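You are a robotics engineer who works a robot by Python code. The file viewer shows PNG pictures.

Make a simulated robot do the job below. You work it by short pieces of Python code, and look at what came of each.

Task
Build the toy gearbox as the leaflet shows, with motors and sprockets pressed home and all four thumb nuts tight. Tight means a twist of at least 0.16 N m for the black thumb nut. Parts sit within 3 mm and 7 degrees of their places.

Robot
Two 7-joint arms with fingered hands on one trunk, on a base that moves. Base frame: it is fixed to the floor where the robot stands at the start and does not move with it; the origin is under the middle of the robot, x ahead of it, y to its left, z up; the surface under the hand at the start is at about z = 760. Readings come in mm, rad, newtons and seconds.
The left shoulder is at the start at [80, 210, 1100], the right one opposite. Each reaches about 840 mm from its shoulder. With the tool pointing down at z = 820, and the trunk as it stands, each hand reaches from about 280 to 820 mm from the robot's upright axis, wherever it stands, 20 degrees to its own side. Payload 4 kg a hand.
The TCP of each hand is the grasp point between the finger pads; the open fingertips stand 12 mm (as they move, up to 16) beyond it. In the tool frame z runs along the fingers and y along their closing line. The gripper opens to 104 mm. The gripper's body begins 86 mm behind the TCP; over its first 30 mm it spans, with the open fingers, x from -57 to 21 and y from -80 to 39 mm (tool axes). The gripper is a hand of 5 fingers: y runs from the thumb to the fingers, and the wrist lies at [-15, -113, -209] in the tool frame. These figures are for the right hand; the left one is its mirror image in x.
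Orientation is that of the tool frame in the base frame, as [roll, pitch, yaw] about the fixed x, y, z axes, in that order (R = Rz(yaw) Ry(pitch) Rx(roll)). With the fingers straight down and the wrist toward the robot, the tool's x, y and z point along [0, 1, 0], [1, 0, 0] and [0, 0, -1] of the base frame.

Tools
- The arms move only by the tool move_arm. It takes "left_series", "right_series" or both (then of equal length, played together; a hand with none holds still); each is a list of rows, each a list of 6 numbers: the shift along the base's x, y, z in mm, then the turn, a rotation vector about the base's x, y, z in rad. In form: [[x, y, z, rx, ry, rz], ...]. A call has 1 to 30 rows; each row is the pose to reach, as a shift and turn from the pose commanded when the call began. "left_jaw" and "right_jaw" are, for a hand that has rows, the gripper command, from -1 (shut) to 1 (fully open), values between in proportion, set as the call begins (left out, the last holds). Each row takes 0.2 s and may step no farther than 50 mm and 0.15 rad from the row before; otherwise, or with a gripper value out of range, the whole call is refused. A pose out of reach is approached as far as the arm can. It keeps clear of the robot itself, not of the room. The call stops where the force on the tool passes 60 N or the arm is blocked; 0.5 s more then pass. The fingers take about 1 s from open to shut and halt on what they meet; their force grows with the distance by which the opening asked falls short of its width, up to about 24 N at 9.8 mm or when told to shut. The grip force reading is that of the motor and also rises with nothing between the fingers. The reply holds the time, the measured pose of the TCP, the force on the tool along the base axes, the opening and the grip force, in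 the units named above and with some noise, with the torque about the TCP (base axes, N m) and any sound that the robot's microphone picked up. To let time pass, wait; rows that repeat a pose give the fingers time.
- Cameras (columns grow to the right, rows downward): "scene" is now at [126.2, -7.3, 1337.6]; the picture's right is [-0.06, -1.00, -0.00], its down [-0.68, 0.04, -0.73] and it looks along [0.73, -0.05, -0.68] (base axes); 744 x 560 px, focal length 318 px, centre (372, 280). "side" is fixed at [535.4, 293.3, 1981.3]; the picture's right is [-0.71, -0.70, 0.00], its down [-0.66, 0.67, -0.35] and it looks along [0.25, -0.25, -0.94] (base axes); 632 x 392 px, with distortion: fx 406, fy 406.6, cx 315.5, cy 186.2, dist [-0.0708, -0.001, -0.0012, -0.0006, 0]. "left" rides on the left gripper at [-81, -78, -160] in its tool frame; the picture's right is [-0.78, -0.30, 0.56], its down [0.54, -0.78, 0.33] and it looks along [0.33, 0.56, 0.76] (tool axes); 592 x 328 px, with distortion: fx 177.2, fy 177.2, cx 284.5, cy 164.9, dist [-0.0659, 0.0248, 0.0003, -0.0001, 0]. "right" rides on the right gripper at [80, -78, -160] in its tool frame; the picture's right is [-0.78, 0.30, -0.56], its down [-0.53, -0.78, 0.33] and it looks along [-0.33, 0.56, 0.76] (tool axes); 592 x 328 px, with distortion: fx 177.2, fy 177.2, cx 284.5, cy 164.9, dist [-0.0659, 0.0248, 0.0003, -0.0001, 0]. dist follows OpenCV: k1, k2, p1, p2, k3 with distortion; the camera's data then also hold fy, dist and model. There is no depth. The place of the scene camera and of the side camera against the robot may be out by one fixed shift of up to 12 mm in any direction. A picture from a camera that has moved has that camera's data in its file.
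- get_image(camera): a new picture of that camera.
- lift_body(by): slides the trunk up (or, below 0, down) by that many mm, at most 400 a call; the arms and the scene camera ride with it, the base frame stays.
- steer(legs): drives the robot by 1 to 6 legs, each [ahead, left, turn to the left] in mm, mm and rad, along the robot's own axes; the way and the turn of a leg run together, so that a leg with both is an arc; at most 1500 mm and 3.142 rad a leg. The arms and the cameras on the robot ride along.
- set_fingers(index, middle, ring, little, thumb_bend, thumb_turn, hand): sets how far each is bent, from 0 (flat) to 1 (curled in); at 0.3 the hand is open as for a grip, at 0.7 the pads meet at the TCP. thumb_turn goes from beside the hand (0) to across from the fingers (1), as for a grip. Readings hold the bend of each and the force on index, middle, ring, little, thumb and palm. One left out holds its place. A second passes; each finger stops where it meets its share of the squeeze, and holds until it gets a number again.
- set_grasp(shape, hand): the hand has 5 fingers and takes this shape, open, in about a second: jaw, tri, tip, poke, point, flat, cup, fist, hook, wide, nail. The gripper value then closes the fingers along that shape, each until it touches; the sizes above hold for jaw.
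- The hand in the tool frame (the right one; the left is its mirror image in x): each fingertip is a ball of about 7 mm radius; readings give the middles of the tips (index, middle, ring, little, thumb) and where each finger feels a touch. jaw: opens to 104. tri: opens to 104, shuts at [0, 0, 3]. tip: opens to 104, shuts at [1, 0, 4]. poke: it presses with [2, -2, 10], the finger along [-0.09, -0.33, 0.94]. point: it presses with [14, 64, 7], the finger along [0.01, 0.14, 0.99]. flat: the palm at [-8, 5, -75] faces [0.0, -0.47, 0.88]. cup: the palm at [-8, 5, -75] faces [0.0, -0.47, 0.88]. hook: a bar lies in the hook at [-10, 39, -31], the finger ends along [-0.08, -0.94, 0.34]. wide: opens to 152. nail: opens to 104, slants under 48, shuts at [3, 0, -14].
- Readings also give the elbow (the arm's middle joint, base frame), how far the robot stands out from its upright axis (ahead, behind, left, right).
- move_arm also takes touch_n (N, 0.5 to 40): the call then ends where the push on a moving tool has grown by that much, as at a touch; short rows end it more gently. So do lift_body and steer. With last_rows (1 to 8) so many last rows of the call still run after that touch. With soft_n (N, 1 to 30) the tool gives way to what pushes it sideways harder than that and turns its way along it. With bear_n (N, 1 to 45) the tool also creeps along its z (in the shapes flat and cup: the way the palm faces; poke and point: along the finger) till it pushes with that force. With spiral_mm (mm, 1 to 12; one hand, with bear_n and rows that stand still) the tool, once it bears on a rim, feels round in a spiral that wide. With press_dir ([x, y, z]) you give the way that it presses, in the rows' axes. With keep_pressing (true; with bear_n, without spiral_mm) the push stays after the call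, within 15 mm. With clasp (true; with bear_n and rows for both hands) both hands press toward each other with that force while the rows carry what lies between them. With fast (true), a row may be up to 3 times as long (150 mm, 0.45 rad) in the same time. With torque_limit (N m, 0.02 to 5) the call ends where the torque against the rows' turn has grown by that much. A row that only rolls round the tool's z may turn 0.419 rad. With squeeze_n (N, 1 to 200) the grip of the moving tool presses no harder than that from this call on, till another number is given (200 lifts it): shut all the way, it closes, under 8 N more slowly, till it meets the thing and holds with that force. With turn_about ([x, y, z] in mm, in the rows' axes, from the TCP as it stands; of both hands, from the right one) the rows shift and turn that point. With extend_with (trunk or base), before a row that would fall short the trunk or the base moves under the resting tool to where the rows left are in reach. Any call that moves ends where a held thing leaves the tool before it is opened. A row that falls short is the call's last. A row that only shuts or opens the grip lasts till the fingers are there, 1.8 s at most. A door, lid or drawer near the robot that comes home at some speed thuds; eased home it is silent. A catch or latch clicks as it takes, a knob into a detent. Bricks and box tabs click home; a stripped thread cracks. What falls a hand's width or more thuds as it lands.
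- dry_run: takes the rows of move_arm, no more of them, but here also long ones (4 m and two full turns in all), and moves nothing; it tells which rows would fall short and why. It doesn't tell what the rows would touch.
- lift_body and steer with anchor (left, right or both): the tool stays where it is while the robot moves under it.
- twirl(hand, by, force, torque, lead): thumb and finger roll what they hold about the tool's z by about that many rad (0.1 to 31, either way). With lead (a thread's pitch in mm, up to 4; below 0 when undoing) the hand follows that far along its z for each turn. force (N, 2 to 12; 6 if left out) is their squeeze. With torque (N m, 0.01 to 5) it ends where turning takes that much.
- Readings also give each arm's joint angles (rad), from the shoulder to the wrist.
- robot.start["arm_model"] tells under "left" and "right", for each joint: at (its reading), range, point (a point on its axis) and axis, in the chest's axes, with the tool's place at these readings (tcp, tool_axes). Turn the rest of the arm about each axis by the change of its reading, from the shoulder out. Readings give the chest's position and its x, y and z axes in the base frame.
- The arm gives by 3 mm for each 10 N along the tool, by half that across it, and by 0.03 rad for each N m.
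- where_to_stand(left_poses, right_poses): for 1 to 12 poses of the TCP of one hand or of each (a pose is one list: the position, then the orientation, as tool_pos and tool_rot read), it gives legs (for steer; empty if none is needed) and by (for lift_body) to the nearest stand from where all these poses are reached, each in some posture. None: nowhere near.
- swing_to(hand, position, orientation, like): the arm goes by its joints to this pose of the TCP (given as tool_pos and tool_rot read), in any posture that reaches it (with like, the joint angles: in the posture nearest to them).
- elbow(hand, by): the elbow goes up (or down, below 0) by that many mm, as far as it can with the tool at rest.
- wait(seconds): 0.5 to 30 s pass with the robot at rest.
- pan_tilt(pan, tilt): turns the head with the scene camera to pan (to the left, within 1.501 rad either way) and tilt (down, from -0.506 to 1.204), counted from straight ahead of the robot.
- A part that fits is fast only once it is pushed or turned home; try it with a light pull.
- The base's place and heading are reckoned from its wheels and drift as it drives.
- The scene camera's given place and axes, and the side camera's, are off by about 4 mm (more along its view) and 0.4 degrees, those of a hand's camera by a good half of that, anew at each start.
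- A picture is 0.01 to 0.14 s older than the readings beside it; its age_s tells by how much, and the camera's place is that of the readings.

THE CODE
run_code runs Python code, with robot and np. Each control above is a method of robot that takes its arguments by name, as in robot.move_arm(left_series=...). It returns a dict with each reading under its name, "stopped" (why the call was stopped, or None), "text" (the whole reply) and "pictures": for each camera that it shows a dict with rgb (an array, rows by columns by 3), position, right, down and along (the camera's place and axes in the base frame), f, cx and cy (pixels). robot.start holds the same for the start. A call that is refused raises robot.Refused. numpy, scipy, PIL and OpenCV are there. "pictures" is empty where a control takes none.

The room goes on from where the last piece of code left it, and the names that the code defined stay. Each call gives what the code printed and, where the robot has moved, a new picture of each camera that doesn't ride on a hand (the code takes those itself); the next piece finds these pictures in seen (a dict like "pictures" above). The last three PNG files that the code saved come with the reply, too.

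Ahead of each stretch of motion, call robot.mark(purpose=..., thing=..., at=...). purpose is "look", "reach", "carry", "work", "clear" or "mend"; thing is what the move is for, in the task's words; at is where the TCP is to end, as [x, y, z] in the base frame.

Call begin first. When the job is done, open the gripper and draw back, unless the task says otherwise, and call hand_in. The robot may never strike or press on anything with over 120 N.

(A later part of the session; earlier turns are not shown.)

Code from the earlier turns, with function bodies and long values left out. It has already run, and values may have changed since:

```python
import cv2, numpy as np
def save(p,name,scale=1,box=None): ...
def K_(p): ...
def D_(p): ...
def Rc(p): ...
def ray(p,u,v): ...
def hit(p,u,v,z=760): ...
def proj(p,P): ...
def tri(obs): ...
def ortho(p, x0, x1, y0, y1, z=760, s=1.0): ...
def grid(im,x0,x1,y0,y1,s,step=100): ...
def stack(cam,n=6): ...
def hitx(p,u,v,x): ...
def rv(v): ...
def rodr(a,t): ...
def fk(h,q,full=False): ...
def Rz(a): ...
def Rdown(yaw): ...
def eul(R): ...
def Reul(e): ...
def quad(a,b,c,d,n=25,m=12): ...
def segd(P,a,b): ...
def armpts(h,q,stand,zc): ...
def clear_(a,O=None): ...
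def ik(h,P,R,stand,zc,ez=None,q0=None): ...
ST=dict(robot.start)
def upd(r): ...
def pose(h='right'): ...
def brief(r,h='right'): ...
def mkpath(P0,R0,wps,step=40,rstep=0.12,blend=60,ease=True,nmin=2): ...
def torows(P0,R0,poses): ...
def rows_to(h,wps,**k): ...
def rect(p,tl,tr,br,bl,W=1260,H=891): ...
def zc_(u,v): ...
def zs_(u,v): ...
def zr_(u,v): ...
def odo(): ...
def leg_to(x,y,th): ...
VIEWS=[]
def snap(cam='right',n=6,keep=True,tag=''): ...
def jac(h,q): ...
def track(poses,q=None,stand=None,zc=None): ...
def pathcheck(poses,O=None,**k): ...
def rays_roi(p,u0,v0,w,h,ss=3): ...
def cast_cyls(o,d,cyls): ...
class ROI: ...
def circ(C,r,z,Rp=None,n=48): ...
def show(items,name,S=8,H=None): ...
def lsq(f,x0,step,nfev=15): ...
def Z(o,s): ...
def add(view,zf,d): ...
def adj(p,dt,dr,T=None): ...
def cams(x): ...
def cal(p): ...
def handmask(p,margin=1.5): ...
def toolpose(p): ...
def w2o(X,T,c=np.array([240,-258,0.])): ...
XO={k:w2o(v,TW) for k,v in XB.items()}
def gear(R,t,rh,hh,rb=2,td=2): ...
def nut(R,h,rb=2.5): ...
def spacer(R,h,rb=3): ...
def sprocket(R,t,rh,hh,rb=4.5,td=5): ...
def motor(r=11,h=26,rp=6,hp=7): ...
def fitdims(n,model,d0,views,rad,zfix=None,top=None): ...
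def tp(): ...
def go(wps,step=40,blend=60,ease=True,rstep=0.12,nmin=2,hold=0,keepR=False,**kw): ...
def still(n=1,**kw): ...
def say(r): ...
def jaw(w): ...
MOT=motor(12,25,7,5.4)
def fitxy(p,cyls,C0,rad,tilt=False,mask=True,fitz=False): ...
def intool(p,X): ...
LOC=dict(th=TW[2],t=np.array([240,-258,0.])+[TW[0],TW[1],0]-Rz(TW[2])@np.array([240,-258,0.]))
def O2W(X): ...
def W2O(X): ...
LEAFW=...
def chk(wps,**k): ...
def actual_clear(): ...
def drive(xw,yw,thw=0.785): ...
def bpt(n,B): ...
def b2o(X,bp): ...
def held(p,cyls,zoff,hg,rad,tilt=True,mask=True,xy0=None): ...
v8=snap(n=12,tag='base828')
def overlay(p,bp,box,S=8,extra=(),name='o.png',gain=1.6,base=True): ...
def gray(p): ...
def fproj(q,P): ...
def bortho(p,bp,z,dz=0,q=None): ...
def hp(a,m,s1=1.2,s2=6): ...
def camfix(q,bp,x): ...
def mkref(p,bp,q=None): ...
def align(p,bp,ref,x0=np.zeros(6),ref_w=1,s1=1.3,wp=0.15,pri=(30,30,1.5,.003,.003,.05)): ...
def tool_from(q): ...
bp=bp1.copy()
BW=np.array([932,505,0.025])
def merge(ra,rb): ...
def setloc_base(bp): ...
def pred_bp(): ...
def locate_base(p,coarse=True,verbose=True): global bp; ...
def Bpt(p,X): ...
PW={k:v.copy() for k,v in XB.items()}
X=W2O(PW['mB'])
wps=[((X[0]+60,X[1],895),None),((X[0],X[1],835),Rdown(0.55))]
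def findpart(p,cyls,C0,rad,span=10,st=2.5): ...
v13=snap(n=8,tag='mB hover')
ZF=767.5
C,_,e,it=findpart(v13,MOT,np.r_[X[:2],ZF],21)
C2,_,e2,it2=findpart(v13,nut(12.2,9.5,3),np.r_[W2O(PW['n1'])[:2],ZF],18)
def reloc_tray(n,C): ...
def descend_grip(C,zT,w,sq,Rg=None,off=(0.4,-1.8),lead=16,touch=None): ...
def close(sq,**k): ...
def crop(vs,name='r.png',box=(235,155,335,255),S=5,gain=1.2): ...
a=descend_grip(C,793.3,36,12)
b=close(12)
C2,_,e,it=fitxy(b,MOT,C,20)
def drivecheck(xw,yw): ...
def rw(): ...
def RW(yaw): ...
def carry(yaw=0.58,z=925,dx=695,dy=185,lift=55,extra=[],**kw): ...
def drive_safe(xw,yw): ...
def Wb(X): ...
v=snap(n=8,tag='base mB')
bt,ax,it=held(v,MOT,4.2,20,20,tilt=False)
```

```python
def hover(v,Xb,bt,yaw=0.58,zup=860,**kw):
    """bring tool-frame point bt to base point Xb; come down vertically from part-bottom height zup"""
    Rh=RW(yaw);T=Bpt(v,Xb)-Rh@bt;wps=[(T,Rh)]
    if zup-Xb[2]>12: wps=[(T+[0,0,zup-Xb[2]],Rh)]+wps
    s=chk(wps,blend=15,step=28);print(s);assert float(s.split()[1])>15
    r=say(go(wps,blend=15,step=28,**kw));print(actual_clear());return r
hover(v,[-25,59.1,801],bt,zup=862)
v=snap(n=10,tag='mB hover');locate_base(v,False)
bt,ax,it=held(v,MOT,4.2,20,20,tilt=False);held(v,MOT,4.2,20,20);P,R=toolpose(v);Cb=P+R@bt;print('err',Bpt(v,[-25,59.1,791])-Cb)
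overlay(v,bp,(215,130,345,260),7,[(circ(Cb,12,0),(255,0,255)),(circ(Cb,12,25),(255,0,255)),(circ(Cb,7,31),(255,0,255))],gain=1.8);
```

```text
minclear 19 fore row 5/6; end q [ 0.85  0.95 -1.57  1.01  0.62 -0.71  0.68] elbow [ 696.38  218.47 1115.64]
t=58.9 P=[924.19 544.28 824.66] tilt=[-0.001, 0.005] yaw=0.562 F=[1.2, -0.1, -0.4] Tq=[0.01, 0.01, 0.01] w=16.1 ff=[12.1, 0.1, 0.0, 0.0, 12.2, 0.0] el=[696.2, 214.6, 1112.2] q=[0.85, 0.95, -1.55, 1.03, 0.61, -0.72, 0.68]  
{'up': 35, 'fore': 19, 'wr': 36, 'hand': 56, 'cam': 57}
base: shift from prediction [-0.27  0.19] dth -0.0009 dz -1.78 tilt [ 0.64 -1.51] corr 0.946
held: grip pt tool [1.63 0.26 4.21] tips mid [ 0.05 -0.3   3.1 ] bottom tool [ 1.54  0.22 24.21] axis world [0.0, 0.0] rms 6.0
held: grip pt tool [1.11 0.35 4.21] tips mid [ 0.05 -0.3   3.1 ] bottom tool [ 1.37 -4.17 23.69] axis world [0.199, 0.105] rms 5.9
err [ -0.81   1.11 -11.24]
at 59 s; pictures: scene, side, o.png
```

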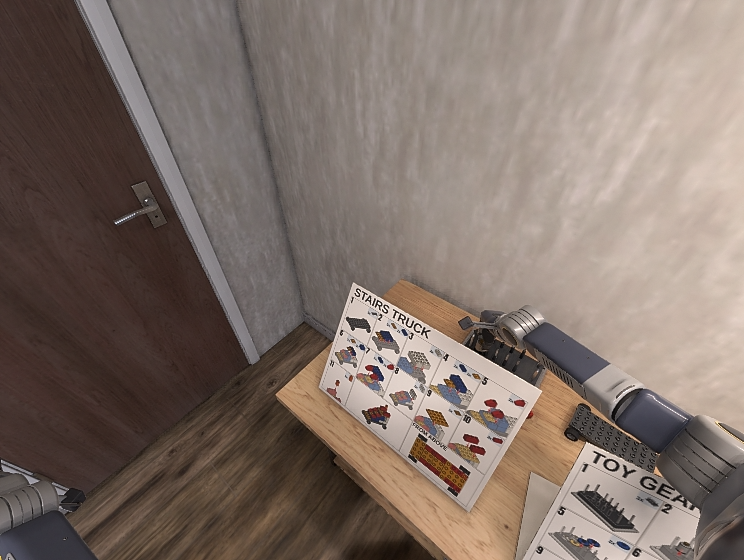

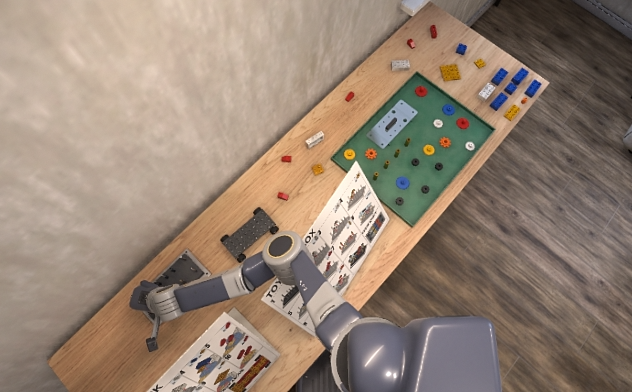

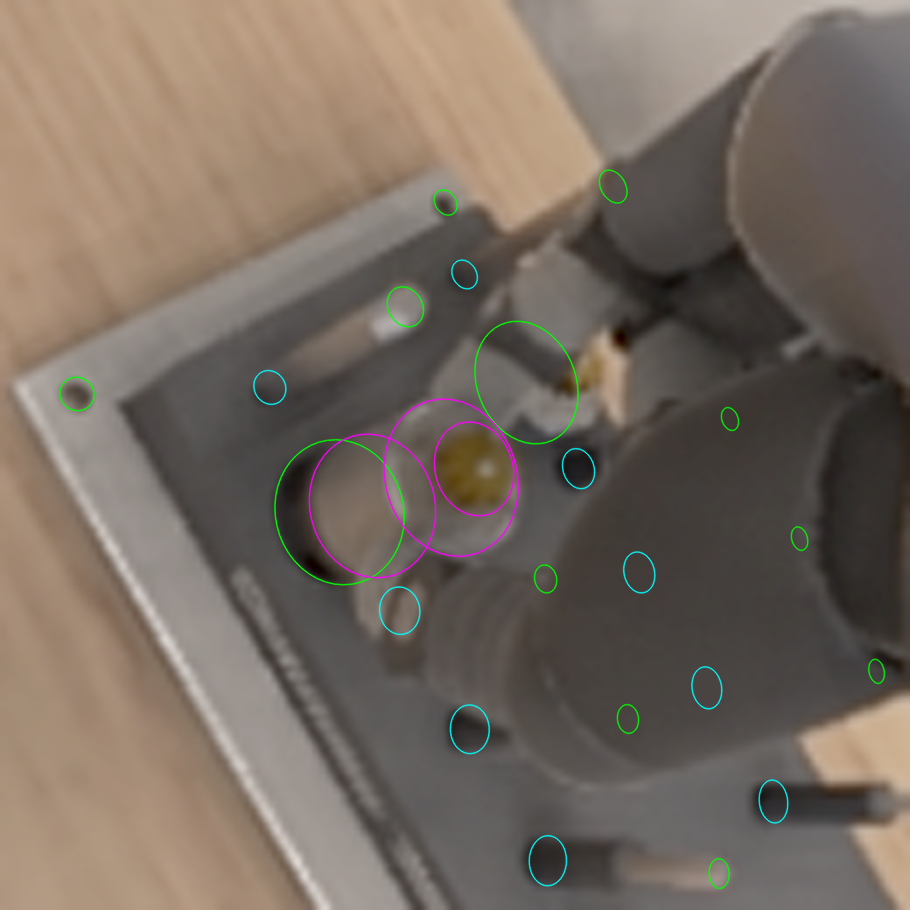

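```python
say(robot.elbow(hand='right',by=70));print(actual_clear())
v=snap(n=10,tag='mB hover2');locate_base(v,False)
bt,ax,it=held(v,MOT,4.2,20,20,tilt=False);P,R=toolpose(v);Cb=P+R@bt;print('err',Bpt(v,[-25,59.1,791])-Cb)
crop([b,VIEWS[-3],v,v8],box=(250,170,310,230),S=6,gain=1.6)
```

```text
t=60.1 P=[924.07 544.35 824.8 ] tilt=[-0.0, 0.006] yaw=0.561 F=[0.0, -0.1, -1.0] Tq=[-0.02, -0.02, -0.03] w=16.1 ff=[12.0, 0.0, 0.0, 0.1, 12.2, 0.0] el=[737.5, 227.1, 1184.6] q=[0.8, 1.2, -1.98, 1.03, 0.79, -0.56, 1.0]  
{'up': 109, 'fore': 43, 'wr': 37, 'hand': 57, 'cam': 58}
base: shift from prediction [-0.04 -0.11] dth -0.0003 dz -1.83 tilt [ 0.44 -1.11] corr 0.928
held: grip pt tool [1.61 0.85 4.21] tips mid [ 0.05 -0.3   3.1 ] bottom tool [ 1.51  0.8  24.21] axis world [0.0, 0.0] rms 5.6
err [ -1.23   0.62 -11.43]
at 60 s; pictures: scene, side, r.png
```

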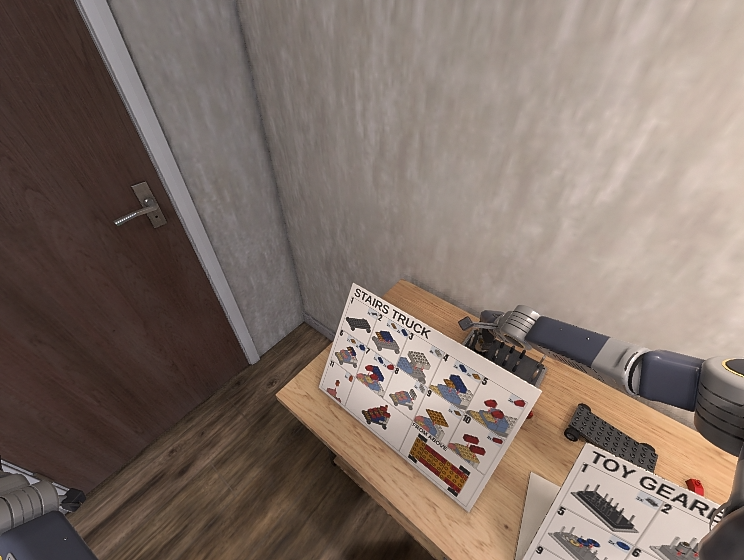

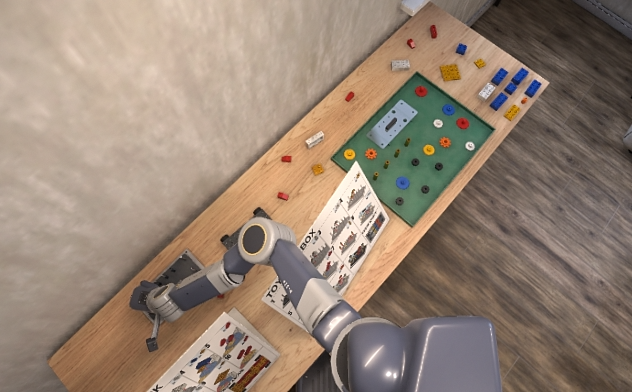

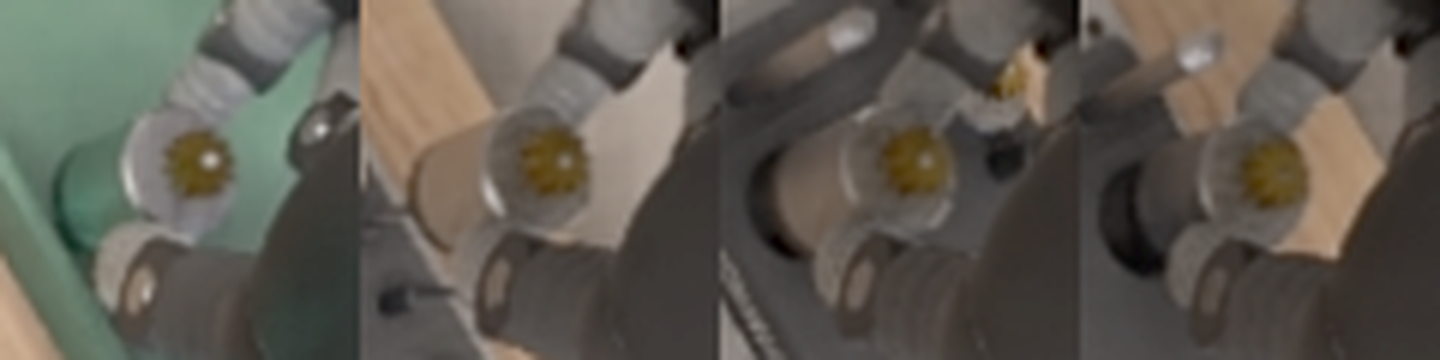

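```python
P,R=toolpose(v);d=Bpt(v,[-25,59.1,794.5])-(P+R@np.array([1.5,-0.2,24.2]));print(d)
P0,R0=tp();say(go([(P0+d,R0)],step=5,ease=False))
robot.mark(purpose='work',thing='motor',at=list(P0+d-[0,0,20]))
r=say(still(3,bear_n=7,spiral_mm=3))
v=snap(tag='mB in');locate_base(v,False);print(ST['right_fingertips'],actual_clear());overlay(v,bp,(215,130,345,260),7,gain=1.8);
P,R=toolpose(v);print('pocket in tool',intool(v,Bpt(v,[-25,59.1,775])))
```

```text
[-0.39  1.16 -7.94]
t=60.8 P=[923.73 545.18 818.98] tilt=[-0.002, 0.003] yaw=0.559 F=[0.4, -0.1, -0.5] Tq=[0.0, -0.01, 0.01] w=16.1 ff=[12.0, 0.0, 0.0, 0.0, 12.2, 0.1] el=[736.7, 228.7, 1182.3] q=[0.79, 1.18, -1.97, 1.01, 0.78, -0.55, 1.01]  
t=66.4 P=[927.47 544.92 801.3 ] tilt=[-0.01, 0.0] yaw=0.560 F=[-1.0, 0.3, 1.4] Tq=[0.05, -0.05, 0.0] w=16.1 ff=[12.9, 0.0, 0.1, 0.0, 12.0, 0.0] el=[731.9, 239.7, 1169.8] q=[0.76, 1.13, -1.96, 0.92, 0.81, -0.52, 0.95] STOP:stopped in row 3 (right hand): it sank and bears again, or is held from two sides; the commanded pose is now the measured one the right tool went since the first touch: [2.7, -0.5, -14.7] | stopped in row 3 (right hand): it sank and bears again, or is held from two sides; the commanded pose is now the measured one
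base: shift from prediction [ 1.15 -0.11] dth 0.0007 dz -0.18 tilt [2.27 0.07] corr 0.934
[[-0.5, 13.7, 4.5], [-7.7, -2.6, -59.9], [-25.9, -4.5, -66.1], [-36.9, -6.4, -71.3], [-0.3, -19.2, 2.6]] {'up': 90, 'fore': 31, 'wr': 40, 'hand': 60, 'cam': 73}
pocket in tool [ 3.35 -1.92 26.37]
at 66 s; pictures: scene, side, o.png
```

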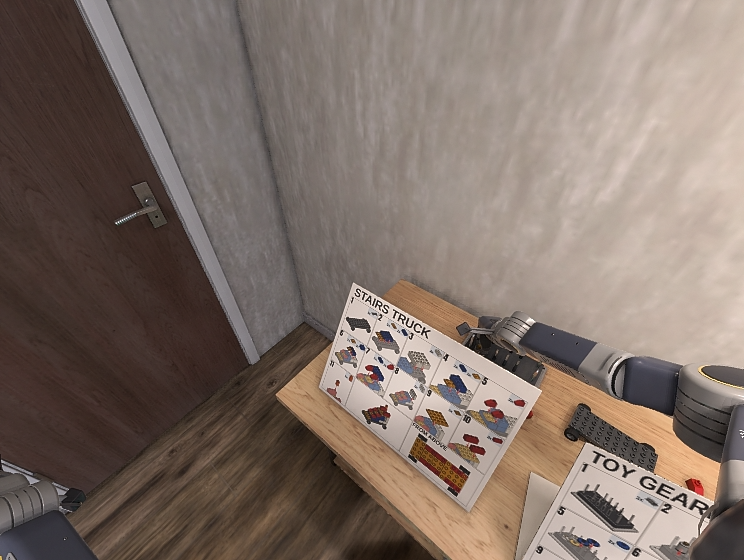

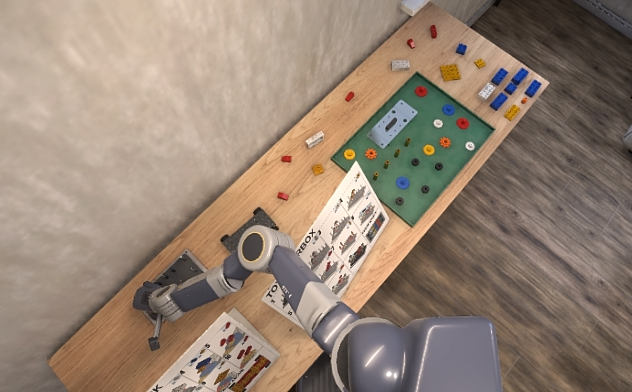

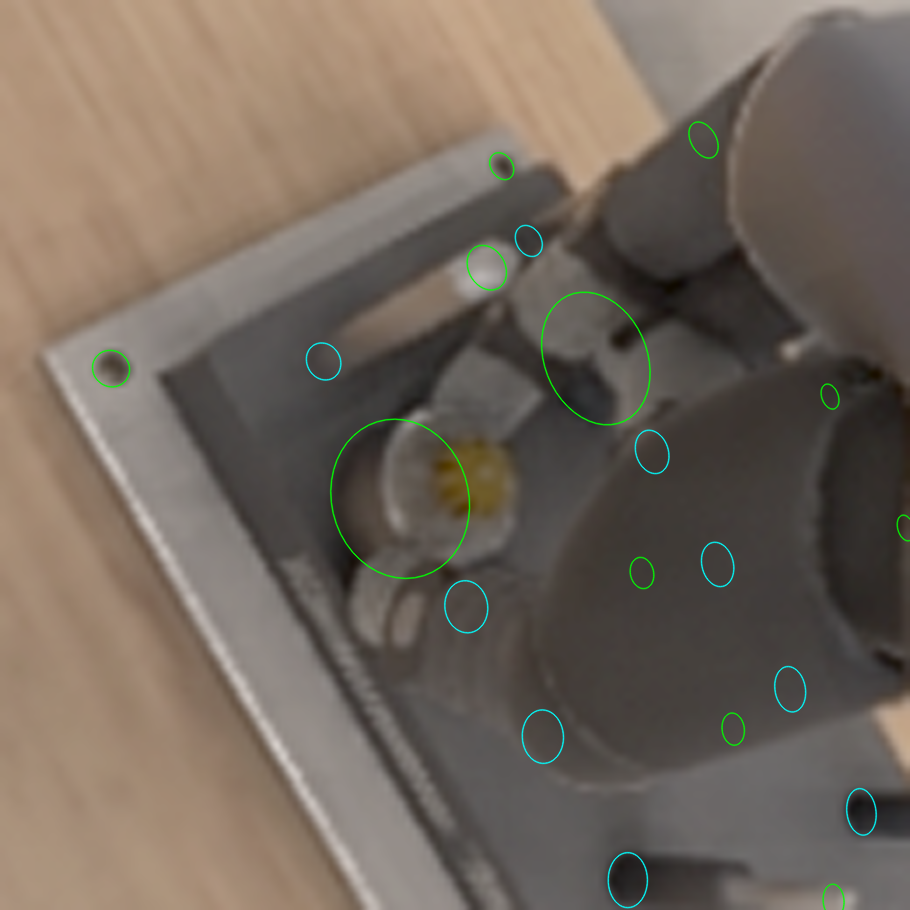

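```python
r=say(still(6,bear_n=15))
v=snap(tag='mB in2');locate_base(v,False);print(ST['right_fingertips'],actual_clear());print('pocket in tool',intool(v,Bpt(v,[-25,59.1,775])))
```

```text
t=68.1 P=[927.89 545.29 801.16] tilt=[-0.009, 0.0] yaw=0.559 F=[-2.1, -3.2, 13.6] Tq=[-0.05, 0.12, -0.06] w=15.5 ff=[17.8, 0.0, 0.1, 0.0, 20.3, 0.1] el=[731.3, 239.7, 1167.5] q=[0.75, 1.13, -1.95, 0.91, 0.82, -0.51, 0.94]  
base: shift from prediction [0.04 0.07] dth 0.0 dz -0.2 tilt [ 2.4  -0.28] corr 0.939
[[-0.5, 13.7, 4.5], [-7.7, -2.6, -59.9], [-25.9, -4.5, -66.1], [-36.9, -6.4, -71.3], [0.6, -19.6, 3.9]] {'up': 88, 'fore': 28, 'wr': 40, 'hand': 60, 'cam': 73}
pocket in tool [ 3.32 -2.42 26.25]
at 68 s; pictures: scene, side
```

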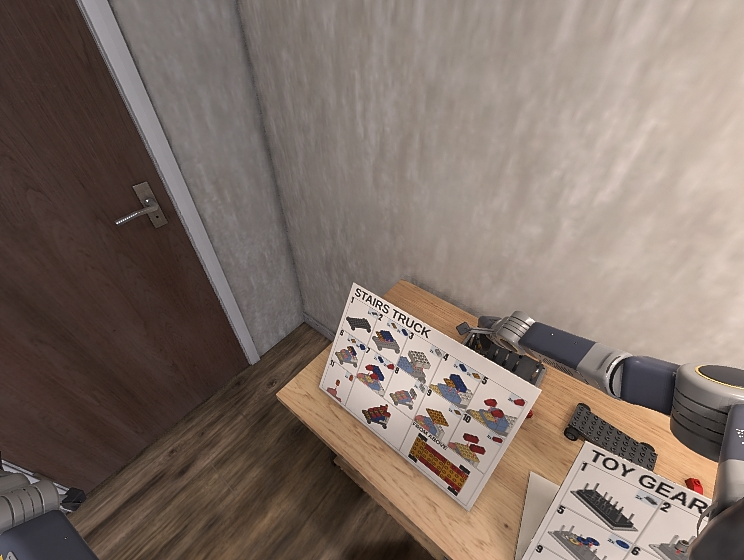

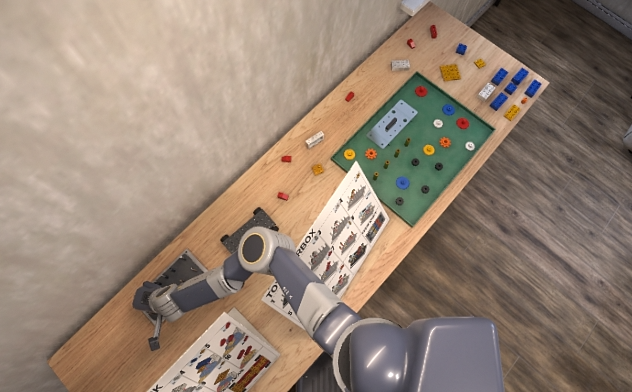

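```python
P,R=tp();robot.mark(purpose='work',thing='motor',at=[P[0],P[1],811])
say(robot.move_arm(right_series=[[0,0,3,0,0,0]]*3,right_jaw=jaw(29)))
v=snap(n=6);locate_base(v,False);Rh=RW(0.58);T=Bpt(v,[-25,59.1,817])-Rh@np.array([0,-0.8,0])
say(go([(T,Rh)],step=8,ease=False))
say(still(1,right_jaw=jaw(13)));print(ST['right_fingertips'])
v1_=snap(n=6)
say(still(6,bear_n=10));print(ST['right_fingertips'])
v=snap(n=6);locate_base(v,False);print('pocket in tool',intool(v,Bpt(v,[-25,59.1,775])));crop([v1_,v],gain=1.7)
```

```text
t=69.1 P=[927.66 545.32 800.82] tilt=[-0.008, -0.001] yaw=0.560 F=[-0.9, -1.5, 6.9] Tq=[0.05, -0.09, 0.02] w=26.8 ff=[6.5, 0.0, 0.0, 0.1, 0.4, 0.0] el=[727.9, 238.5, 1167.7] q=[0.75, 1.13, -1.95, 0.92, 0.81, -0.51, 0.94]  
base: shift from prediction [-0.12 -0.03] dth -0.0003 dz 0.07 tilt [ 1.48 -0.24] corr 0.936
t=70.2 P=[925.55 546.37 814.04] tilt=[-0.005, 0.002] yaw=0.561 F=[-0.4, 0.1, 0.8] Tq=[0.01, -0.01, -0.02] w=29.6 ff=[0.1, 0.0, 0.0, 0.0, 0.0, 0.0] el=[731.5, 233.6, 1173.3] q=[0.78, 1.15, -1.94, 0.98, 0.78, -0.55, 0.97]  
t=71.3 P=[925.36 546.35 813.99] tilt=[-0.006, 0.002] yaw=0.561 F=[0.2, -0.8, 0.5] Tq=[0.0, -0.03, 0.0] w=12.2 ff=[1.2, 0.1, 0.1, 0.0, 1.3, 0.0] el=[731.5, 233.6, 1173.3] q=[0.78, 1.15, -1.94, 0.98, 0.78, -0.55, 0.97]  
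[[0.7, 8.4, 3.2], [-9.3, -4.5, -48.8], [-25.1, -6.7, -56.9], [-35.7, -7.8, -63.6], [0.6, -10.3, 2.4]]
t=73.0 P=[925.02 548.34 808.35] tilt=[-0.003, 0.007] yaw=0.561 F=[-1.6, -0.3, 9.1] Tq=[-0.02, 0.09, 0.01] w=14.6 ff=[2.8, 0.0, 0.1, 0.0, 7.7, 0.0] el=[729.5, 235.9, 1165.7] q=[0.77, 1.13, -1.94, 0.95, 0.78, -0.53, 0.96]  heard: snap
[[0.1, 13.9, 4.2], [-8.6, -3.8, -47.3], [-25.0, -7.0, -54.9], [-36.4, -7.7, -62.3], [0.1, -15.0, 2.6]]
base: shift from prediction [0.54 0.68] dth 0.0001 dz -0.1 tilt [2.58 0.08] corr 0.933
pocket in tool [-0.56 -1.14 33.28]
at 73 s; pictures: scene, side, r.png
```

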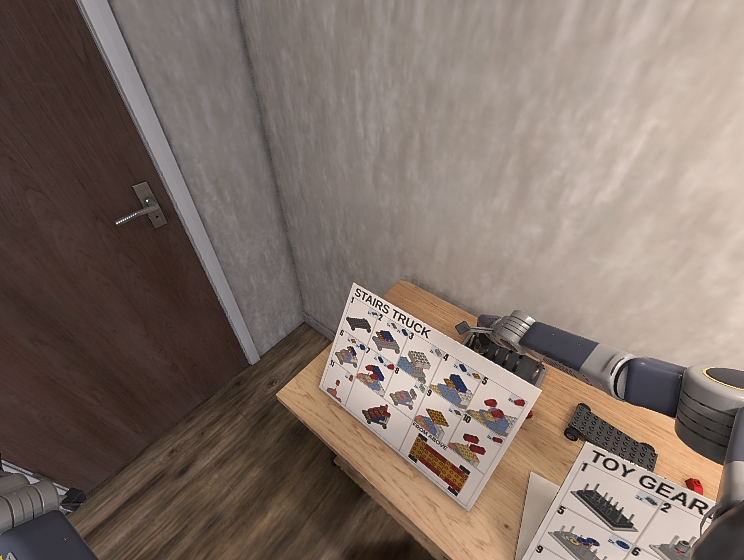

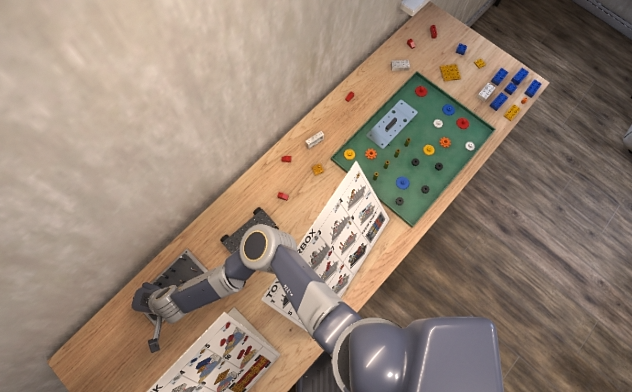

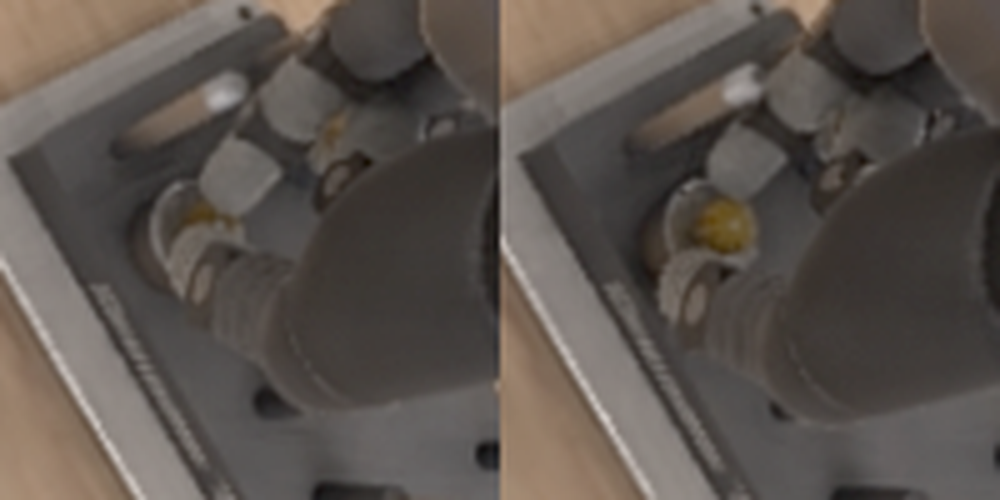

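```python
def leave(z=920,lift=60,**kw):
    P,R=tp();E=W2O(np.r_[rw()[:2]+[695,185],z]);E[:2]=P[:2]+np.clip(E[:2]-P[:2],-30,30)
    return say(go([(P+[0,0,lift],R),(E,RW(0.58))],step=34,blend=22,**kw))
def fetch(n,thing,w,zh=822,yaw=0.58,dy=None,via=None):
    X=PW[n];dy=np.interp(X[0],[560,700,850],[170,130,130]) if dy is None else dy
    robot.mark(purpose='reach',thing=thing,at=list(W2O(np.r_[X[:2],X[2]])))
    drive_safe(242,X[1]-dy);X=W2O(X);P,R=tp()
    wps=(via or [])+([(np.r_[X[:2]+(P-X)[:2]*0.18,890],None)] if np.linalg.norm((P-X)[:2])>130 else [])+[(np.r_[X[:2],zh],RW(yaw))]
    s=chk(wps);print(s);assert float(s.split()[1])>25
    say(go(wps,right_jaw=jaw(w)));return snap(n=10,tag=n+' hover')
robot.mark(purpose='clear',thing='motor',at=[935,546,920])
leave(right_jaw=jaw(22));print(actual_clear())
v=snap(n=8,tag='motors in');locate_base(v)
for sx in(1,-1):
    X=Bpt(v,[25*sx,59.1,791]);roi=ROI(cal(v),X+[0,0,8],17,mask=handmask(v,1))
    print('motor top, pinion h',lsq(lambda x:roi.resid([(0,0,12,0,x[0],[],10),(0,0,7,x[0],x[0]+x[1],[],20)],X),[9,6],.3))
overlay(v,bp,(170,150,340,328),4,gain=1.4)
v=fetch('w1','white gear',24)
C,_,e,it=findpart(v,gear(15,3,7,9.5),np.r_[W2O(PW['w1'])[:2],ZF],21);print(C,e,W2O(PW['w1']))
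save(v,'r.png',3,(130,80,430,328));show([it],'f.png',H=250)
```

```text
t=74.5 P=[954.36 530.38 914.48] tilt=[-0.0, -0.001] yaw=0.561 F=[-0.1, 0.2, 0.4] Tq=[0.0, -0.04, -0.04] w=23.2 ff=[0.1, 0.0, 0.0, 0.1, 0.1, 0.1] el=[745.2, 200.3, 1230.4] q=[0.88, 1.35, -1.88, 1.14, 1.01, -0.68, 0.79]  
{'up': 153, 'fore': 112, 'wr': 98, 'hand': 117, 'cam': 90}
base: shift from prediction [-0.76  1.33] dth 0.0015 dz 0.51 tilt [ 0.36 -1.54] corr 0.968
motor top, pinion h (array([9.09, 5.33]), np.float64(11.298927123834522))
motor top, pinion h (array([11.05,  3.68]), np.float64(7.800749940069709))
drive clearance (np.float64(54.704804778627604), 'cam')
leg [-669.85 -684.55    0.  ] odo [244.1, -594.4, 0.763] world [ 247.1 -591.8] 0.781 None
t=79.6 P=[ 940.95 -417.67  913.45] tilt=[-0.001, -0.006] yaw=0.572 F=[0.1, -0.2, 0.6] Tq=[-0.01, 0.0, 0.0] w=23.2 ff=[0.0, 0.1, 0.0, 0.0, 0.0, 0.1] el=[732.4, -748.9, 1229.9] q=[0.88, 1.35, -1.87, 1.14, 1.02, -0.68, 0.79]  
minclear 289 cam row 0/9; end q [ 1.25  0.99 -2.25  1.79  0.07 -0.99  1.48] elbow [ 663.43 -826.94 1135.89]
t=81.8 P=[ 704.29 -475.97  822.81] tilt=[0.001, -0.004] yaw=0.561 F=[0.4, 0.4, -0.3] Tq=[0.05, -0.02, 0.01] w=25.7 ff=[0.0, 0.0, 0.1, 0.0, 0.0, 0.0] el=[664.1, -828.6, 1136.0] q=[1.24, 0.99, -2.26, 1.8, 0.06, -1.0, 1.48]  
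[ 707.37 -479.98  767.5 ] 8.944166321390703 [ 704.57 -475.84  784.68]
at 82 s; pictures: scene, side, o.png, r.png, f.png
```

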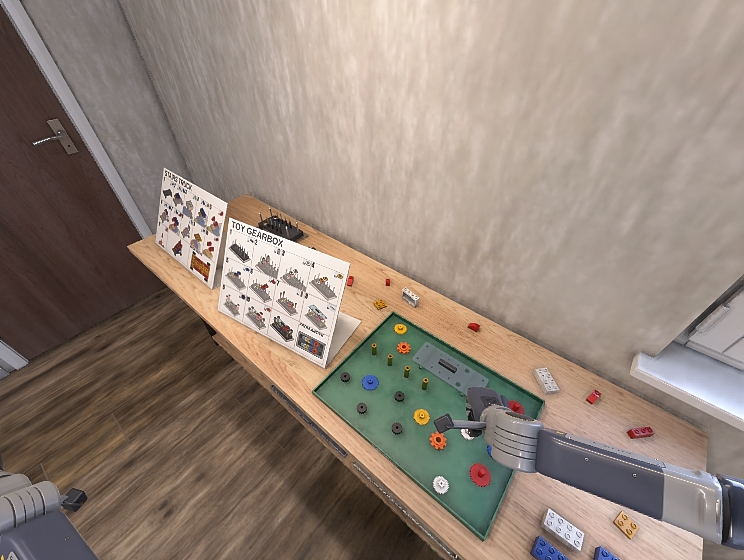

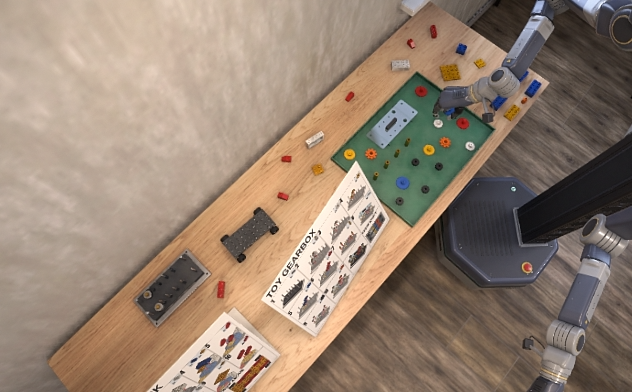

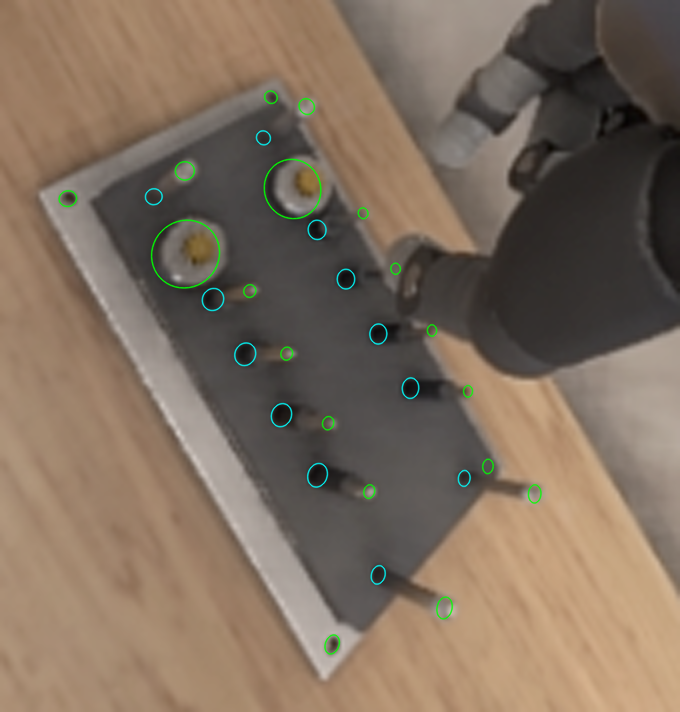

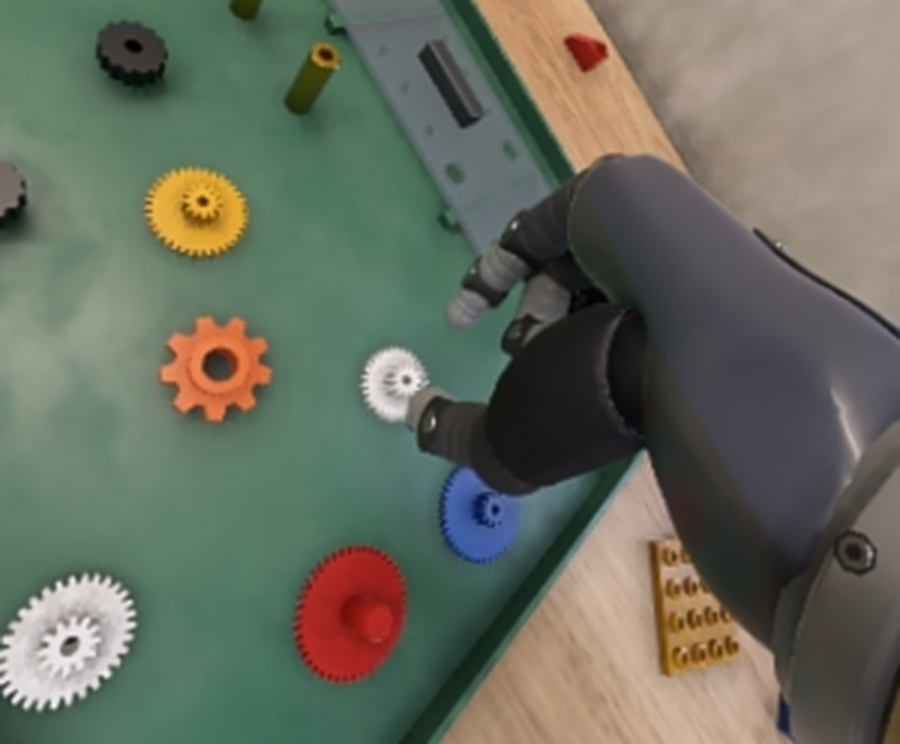

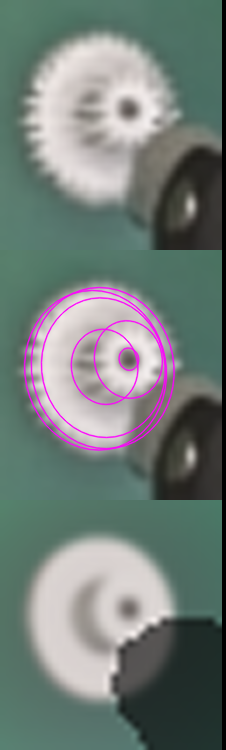

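```python
vw=v;vw['mask']=handmask(vw);reloc_tray('w1',C);z3=Z((130,80),3)
items=[];DIM={}
def red(R,t,rh,hh): return [(0,0,R,0,t,[R-2],10),(0,0,rh,t,t+hh,[],20)]
for n,m,d0,uv,rad in [('w1',gear,[16,3,6,9.5],(395,384),22),('w2',gear,[16,3,6,9.5],(68,643),22),('y2',gear,[20,3,7,9.5],(196,212),26),('b2',gear,[22,3,7,9.5],(478,513),28),('r2',red,[22,3,6,22],(350,613),28),('k2',sprocket,[20,4,8,5],(215,368),26),('s4',spacer,[5.5,38],(303,99),26),('n3',nut,[12,10,3],(131,56),18)]:
    XO[n]=hit(cal(vw),*z3(*uv),ZF+2)+[0,0,m(*d0)[-1][4]-2]
    x,it=fitdims(n,m,d0,[vw],rad,zfix=ZF);items+=it;DIM[n]=x;print('   world',O2W(x[:3]),PW[n])
show(items,'f.png',H=200)
```

```text
w1 [ 707.33 -480.02  767.5    15.86    2.07    6.3    10.45] 8.3
   world [ 705.31 -464.92  767.5 ] [ 705.34 -464.89  784.68]
w2 [ 576.94 -486.52  767.5    15.78    2.21    6.29    8.99] 17.6
   world [ 575.05 -473.79  767.5 ] [ 577.14 -474.04  783.08]
y2 [ 669.54 -379.    767.5    19.53    3.15    6.9     9.31] 9.1
   world [ 665.68 -364.61  767.5 ] [ 667.58 -369.11  780.78]
b2 [ 709.91 -546.17  767.5    21.44    8.29    7.25    9.5 ] 3.7
   world [ 709.09 -531.02  767.5 ] [ 712.44 -532.8   785.01]
r2 [ 643.77 -536.35  767.5    21.57   12.01    7.24   21.66] 6.4
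   world [ 642.78 -522.4   767.5 ] [ 648.19 -527.88  790.61]
k2 [ 647.31 -437.03  767.5    19.56    3.09    6.24    3.52] 14.8
   world [ 644.51 -423.03  767.5 ] [ 646.2  -427.34  779.37]
s4 [ 735.77 -343.22  767.5     6.51   38.5 ] 9.9
   world [ 731.25 -327.63  767.5 ] [ 734.5  -333.12  805.6 ]
n3 [ 675.19 -308.97  767.5    12.07   10.84    2.99] 6.4
   world [ 670.06 -294.49  767.5 ] [ 672.2  -301.19  780.38]
at 82 s; pictures: f.png
```

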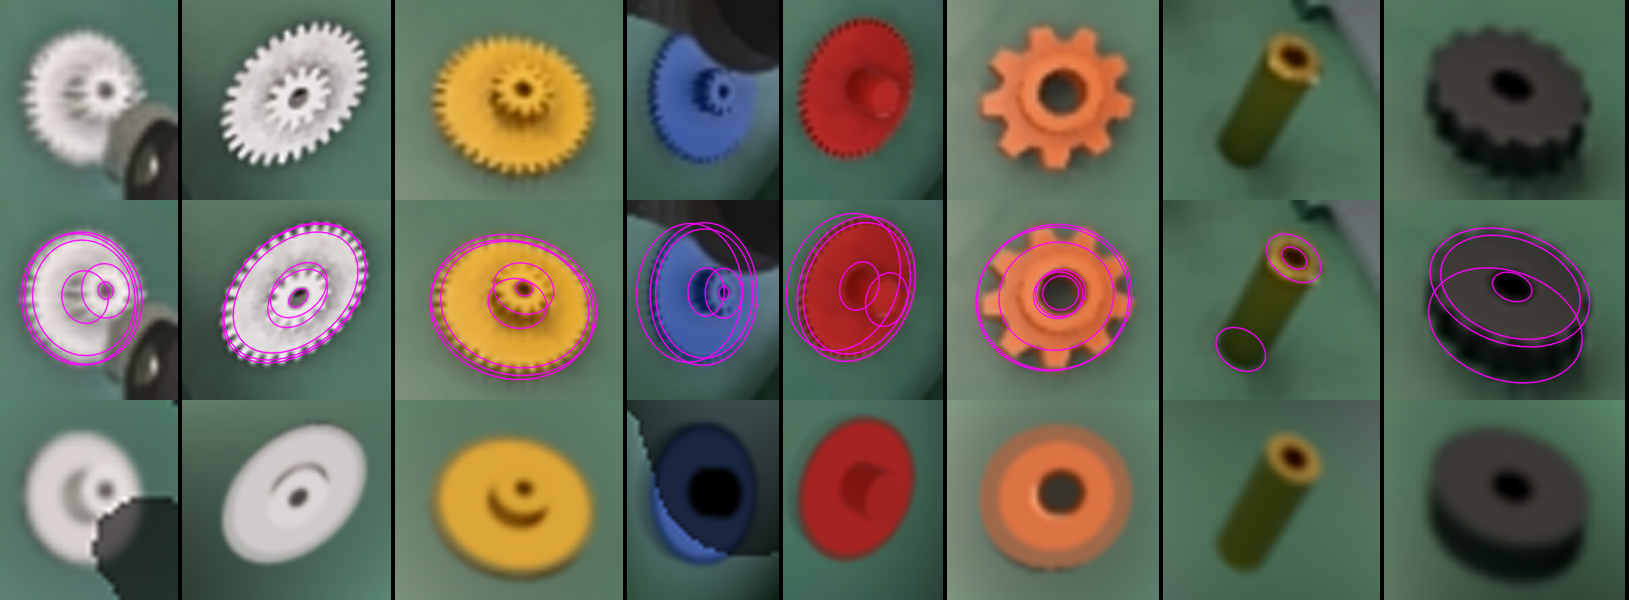

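```python
WH=gear(15.9,3,6.2,9.7);YE=gear(19.7,3,6.9,9.7);BL=gear(21.7,3,6.9,9.7);RE=red(21.7,3,6.2,23)
C,_,e,it=fitxy(vw,WH,C,21);print(C)
a=descend_grip(C,783,20,10,off=(0.3,-1.0))
say(still(2,bear_n=2.5));a2=snap(n=6);print(ST['right_fingertips'])
b=close(10,bear_n=2)
crop([a,a2,b]);
zf=toolpose(a2)[0][2]-10.3-3;print('floor by touch',zf)
for p in(a,a2,b): C2,_,e,it=fitxy(p,WH,np.r_[C[:2],zf],20);print(C2,intool(p,C2),e)
```

```text
[ 707.01 -479.96  767.5 ]
t=83.1 P=[ 707.69 -479.4   782.46] tilt=[-0.005, 0.002] yaw=0.563 F=[-0.1, 1.0, -0.3] Tq=[-0.01, -0.01, -0.02] w=21.0 ff=[0.0, 0.1, 0.0, 0.1, 0.0, 0.1] el=[658.9, -823.9, 1123.8] q=[1.25, 0.93, -2.3, 1.67, -0.0, -0.9, 1.52]  
[0.6, 16.7, 4.4] [0.3, -16.9, 2.8] part in tool [-0.18 -0.81 14.96]
t=83.8 P=[ 708.01 -480.    781.68] tilt=[-0.004, 0.0] yaw=0.562 F=[-0.3, -0.3, -0.3] Tq=[0.0, 0.01, 0.02] w=21.0 ff=[0.0, 0.0, 0.1, 0.0, 0.0, 0.0] el=[655.8, -821.6, 1119.6] q=[1.25, 0.92, -2.3, 1.67, -0.01, -0.9, 1.52]  
[[0.6, 16.7, 4.4], [-8.6, -3.8, -47.3], [-25.0, -7.0, -54.9], [-35.9, -8.1, -62.1], [0.3, -16.9, 2.8]]
t=85.5 P=[ 706.21 -479.03  783.07] tilt=[-0.004, 0.001] yaw=0.563 F=[-0.8, 0.7, 4.1] Tq=[-0.01, 0.03, -0.01] w=6.7 ff=[8.5, 0.0, 0.0, 0.0, 9.6, 0.0] el=[655.8, -821.6, 1119.6] q=[1.25, 0.92, -2.3, 1.67, -0.01, -0.9, 1.52]  
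[0.9, 8.2, 4.5] [0.2, -10.5, 2.0]
floor by touch 768.3698282888206
[ 704.98 -479.55  768.37] [ 1.26 -2.31 14.1 ] 9.929187873929264
[ 705.54 -480.49  768.37] [ 0.87 -2.3  13.31] 9.37167455767358
[ 704.69 -480.59  768.37] [-0.55 -2.07 14.71] 5.930955421107483
at 86 s; pictures: scene, side, r.png
```

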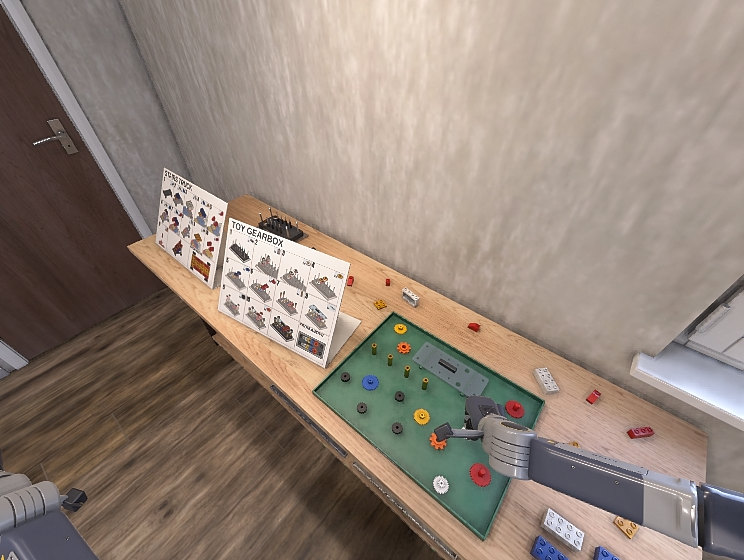

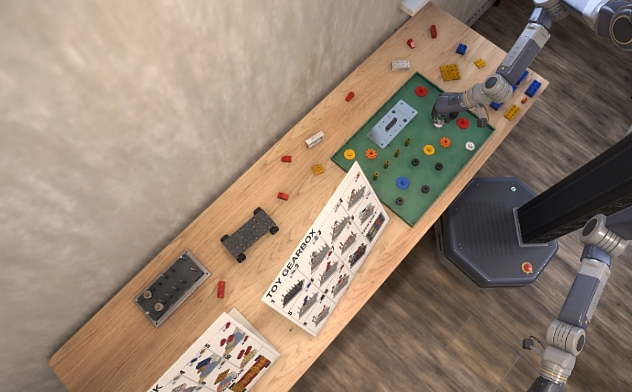

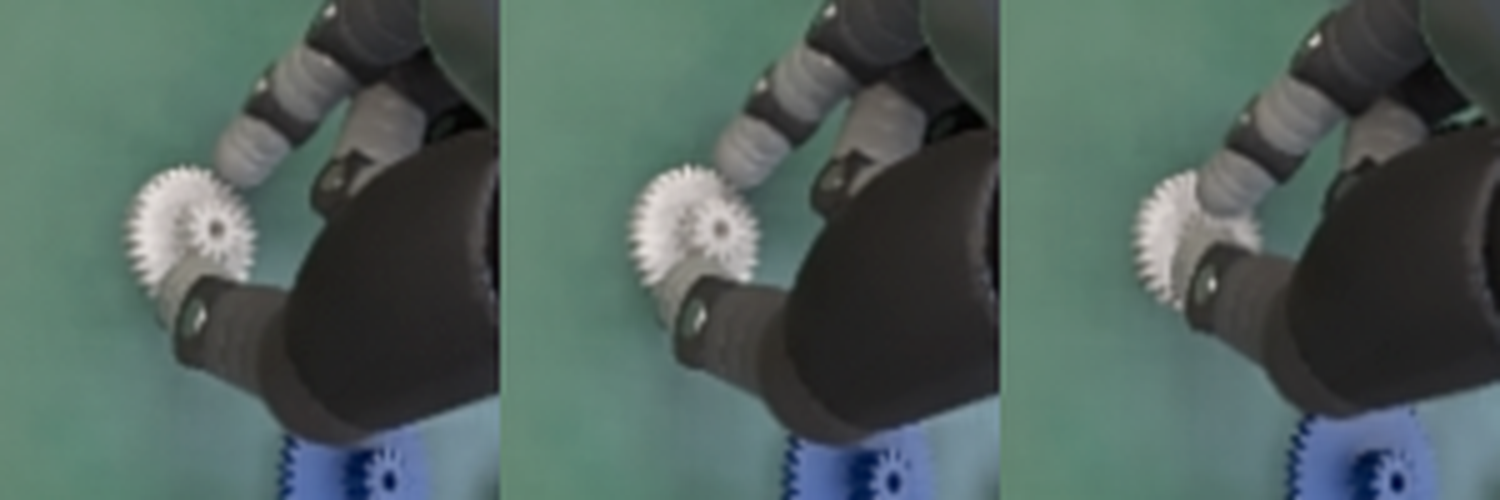

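```python
robot.mark(purpose='mend',thing='white gear',at=[707,-480,779])
say(still(1,right_jaw=jaw(19)));print(ST['right_fingertips'])
r=say(robot.move_arm(right_series=[[0,0,-k,0,0,0] for k in np.arange(1,9,1.0)],touch_n=2));a2=snap(n=6);print(ST['right_fingertips'])
crop([b,a2])
```

```text
t=87.3 P=[ 707.1  -479.19  780.35] tilt=[-0.004, 0.002] yaw=0.564 F=[-0.3, 1.1, 0.8] Tq=[-0.02, -0.03, -0.03] w=18.2 ff=[0.0, 0.1, 0.0, 0.0, 0.1, 0.1] el=[655.1, -823.0, 1118.1] q=[1.25, 0.92, -2.3, 1.67, -0.01, -0.9, 1.52]  
[[0.6, 16.1, 4.2], [-9.0, -2.9, -48.2], [-25.1, -7.1, -55.3], [-36.0, -7.5, -61.6], [-0.2, -17.3, 3.3]]
t=89.2 P=[ 707.97 -480.7   777.68] tilt=[-0.006, 0.003] yaw=0.562 F=[-0.5, -0.2, 0.4] Tq=[0.0, -0.01, -0.03] w=17.9 ff=[0.1, 0.1, 0.0, 0.0, 0.0, 0.0] el=[650.8, -821.3, 1117.0] q=[1.25, 0.91, -2.3, 1.65, -0.02, -0.89, 1.52] STOP:stopped in row 7 (right hand): the force on the tool changed by as much as was asked; the commanded pose now lies on the row's line, as far along as the tool got stopped in row 7 (right hand): the force on the tool changed by as much as was asked; the commanded pose now lies on the row's line, as far along as the tool got
[[0.6, 16.1, 4.2], [-7.7, -3.3, -46.9], [-25.1, -7.1, -55.3], [-36.0, -7.5, -61.6], [-0.2, -17.3, 3.3]]
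at 89 s; pictures: scene, side, r.png
```

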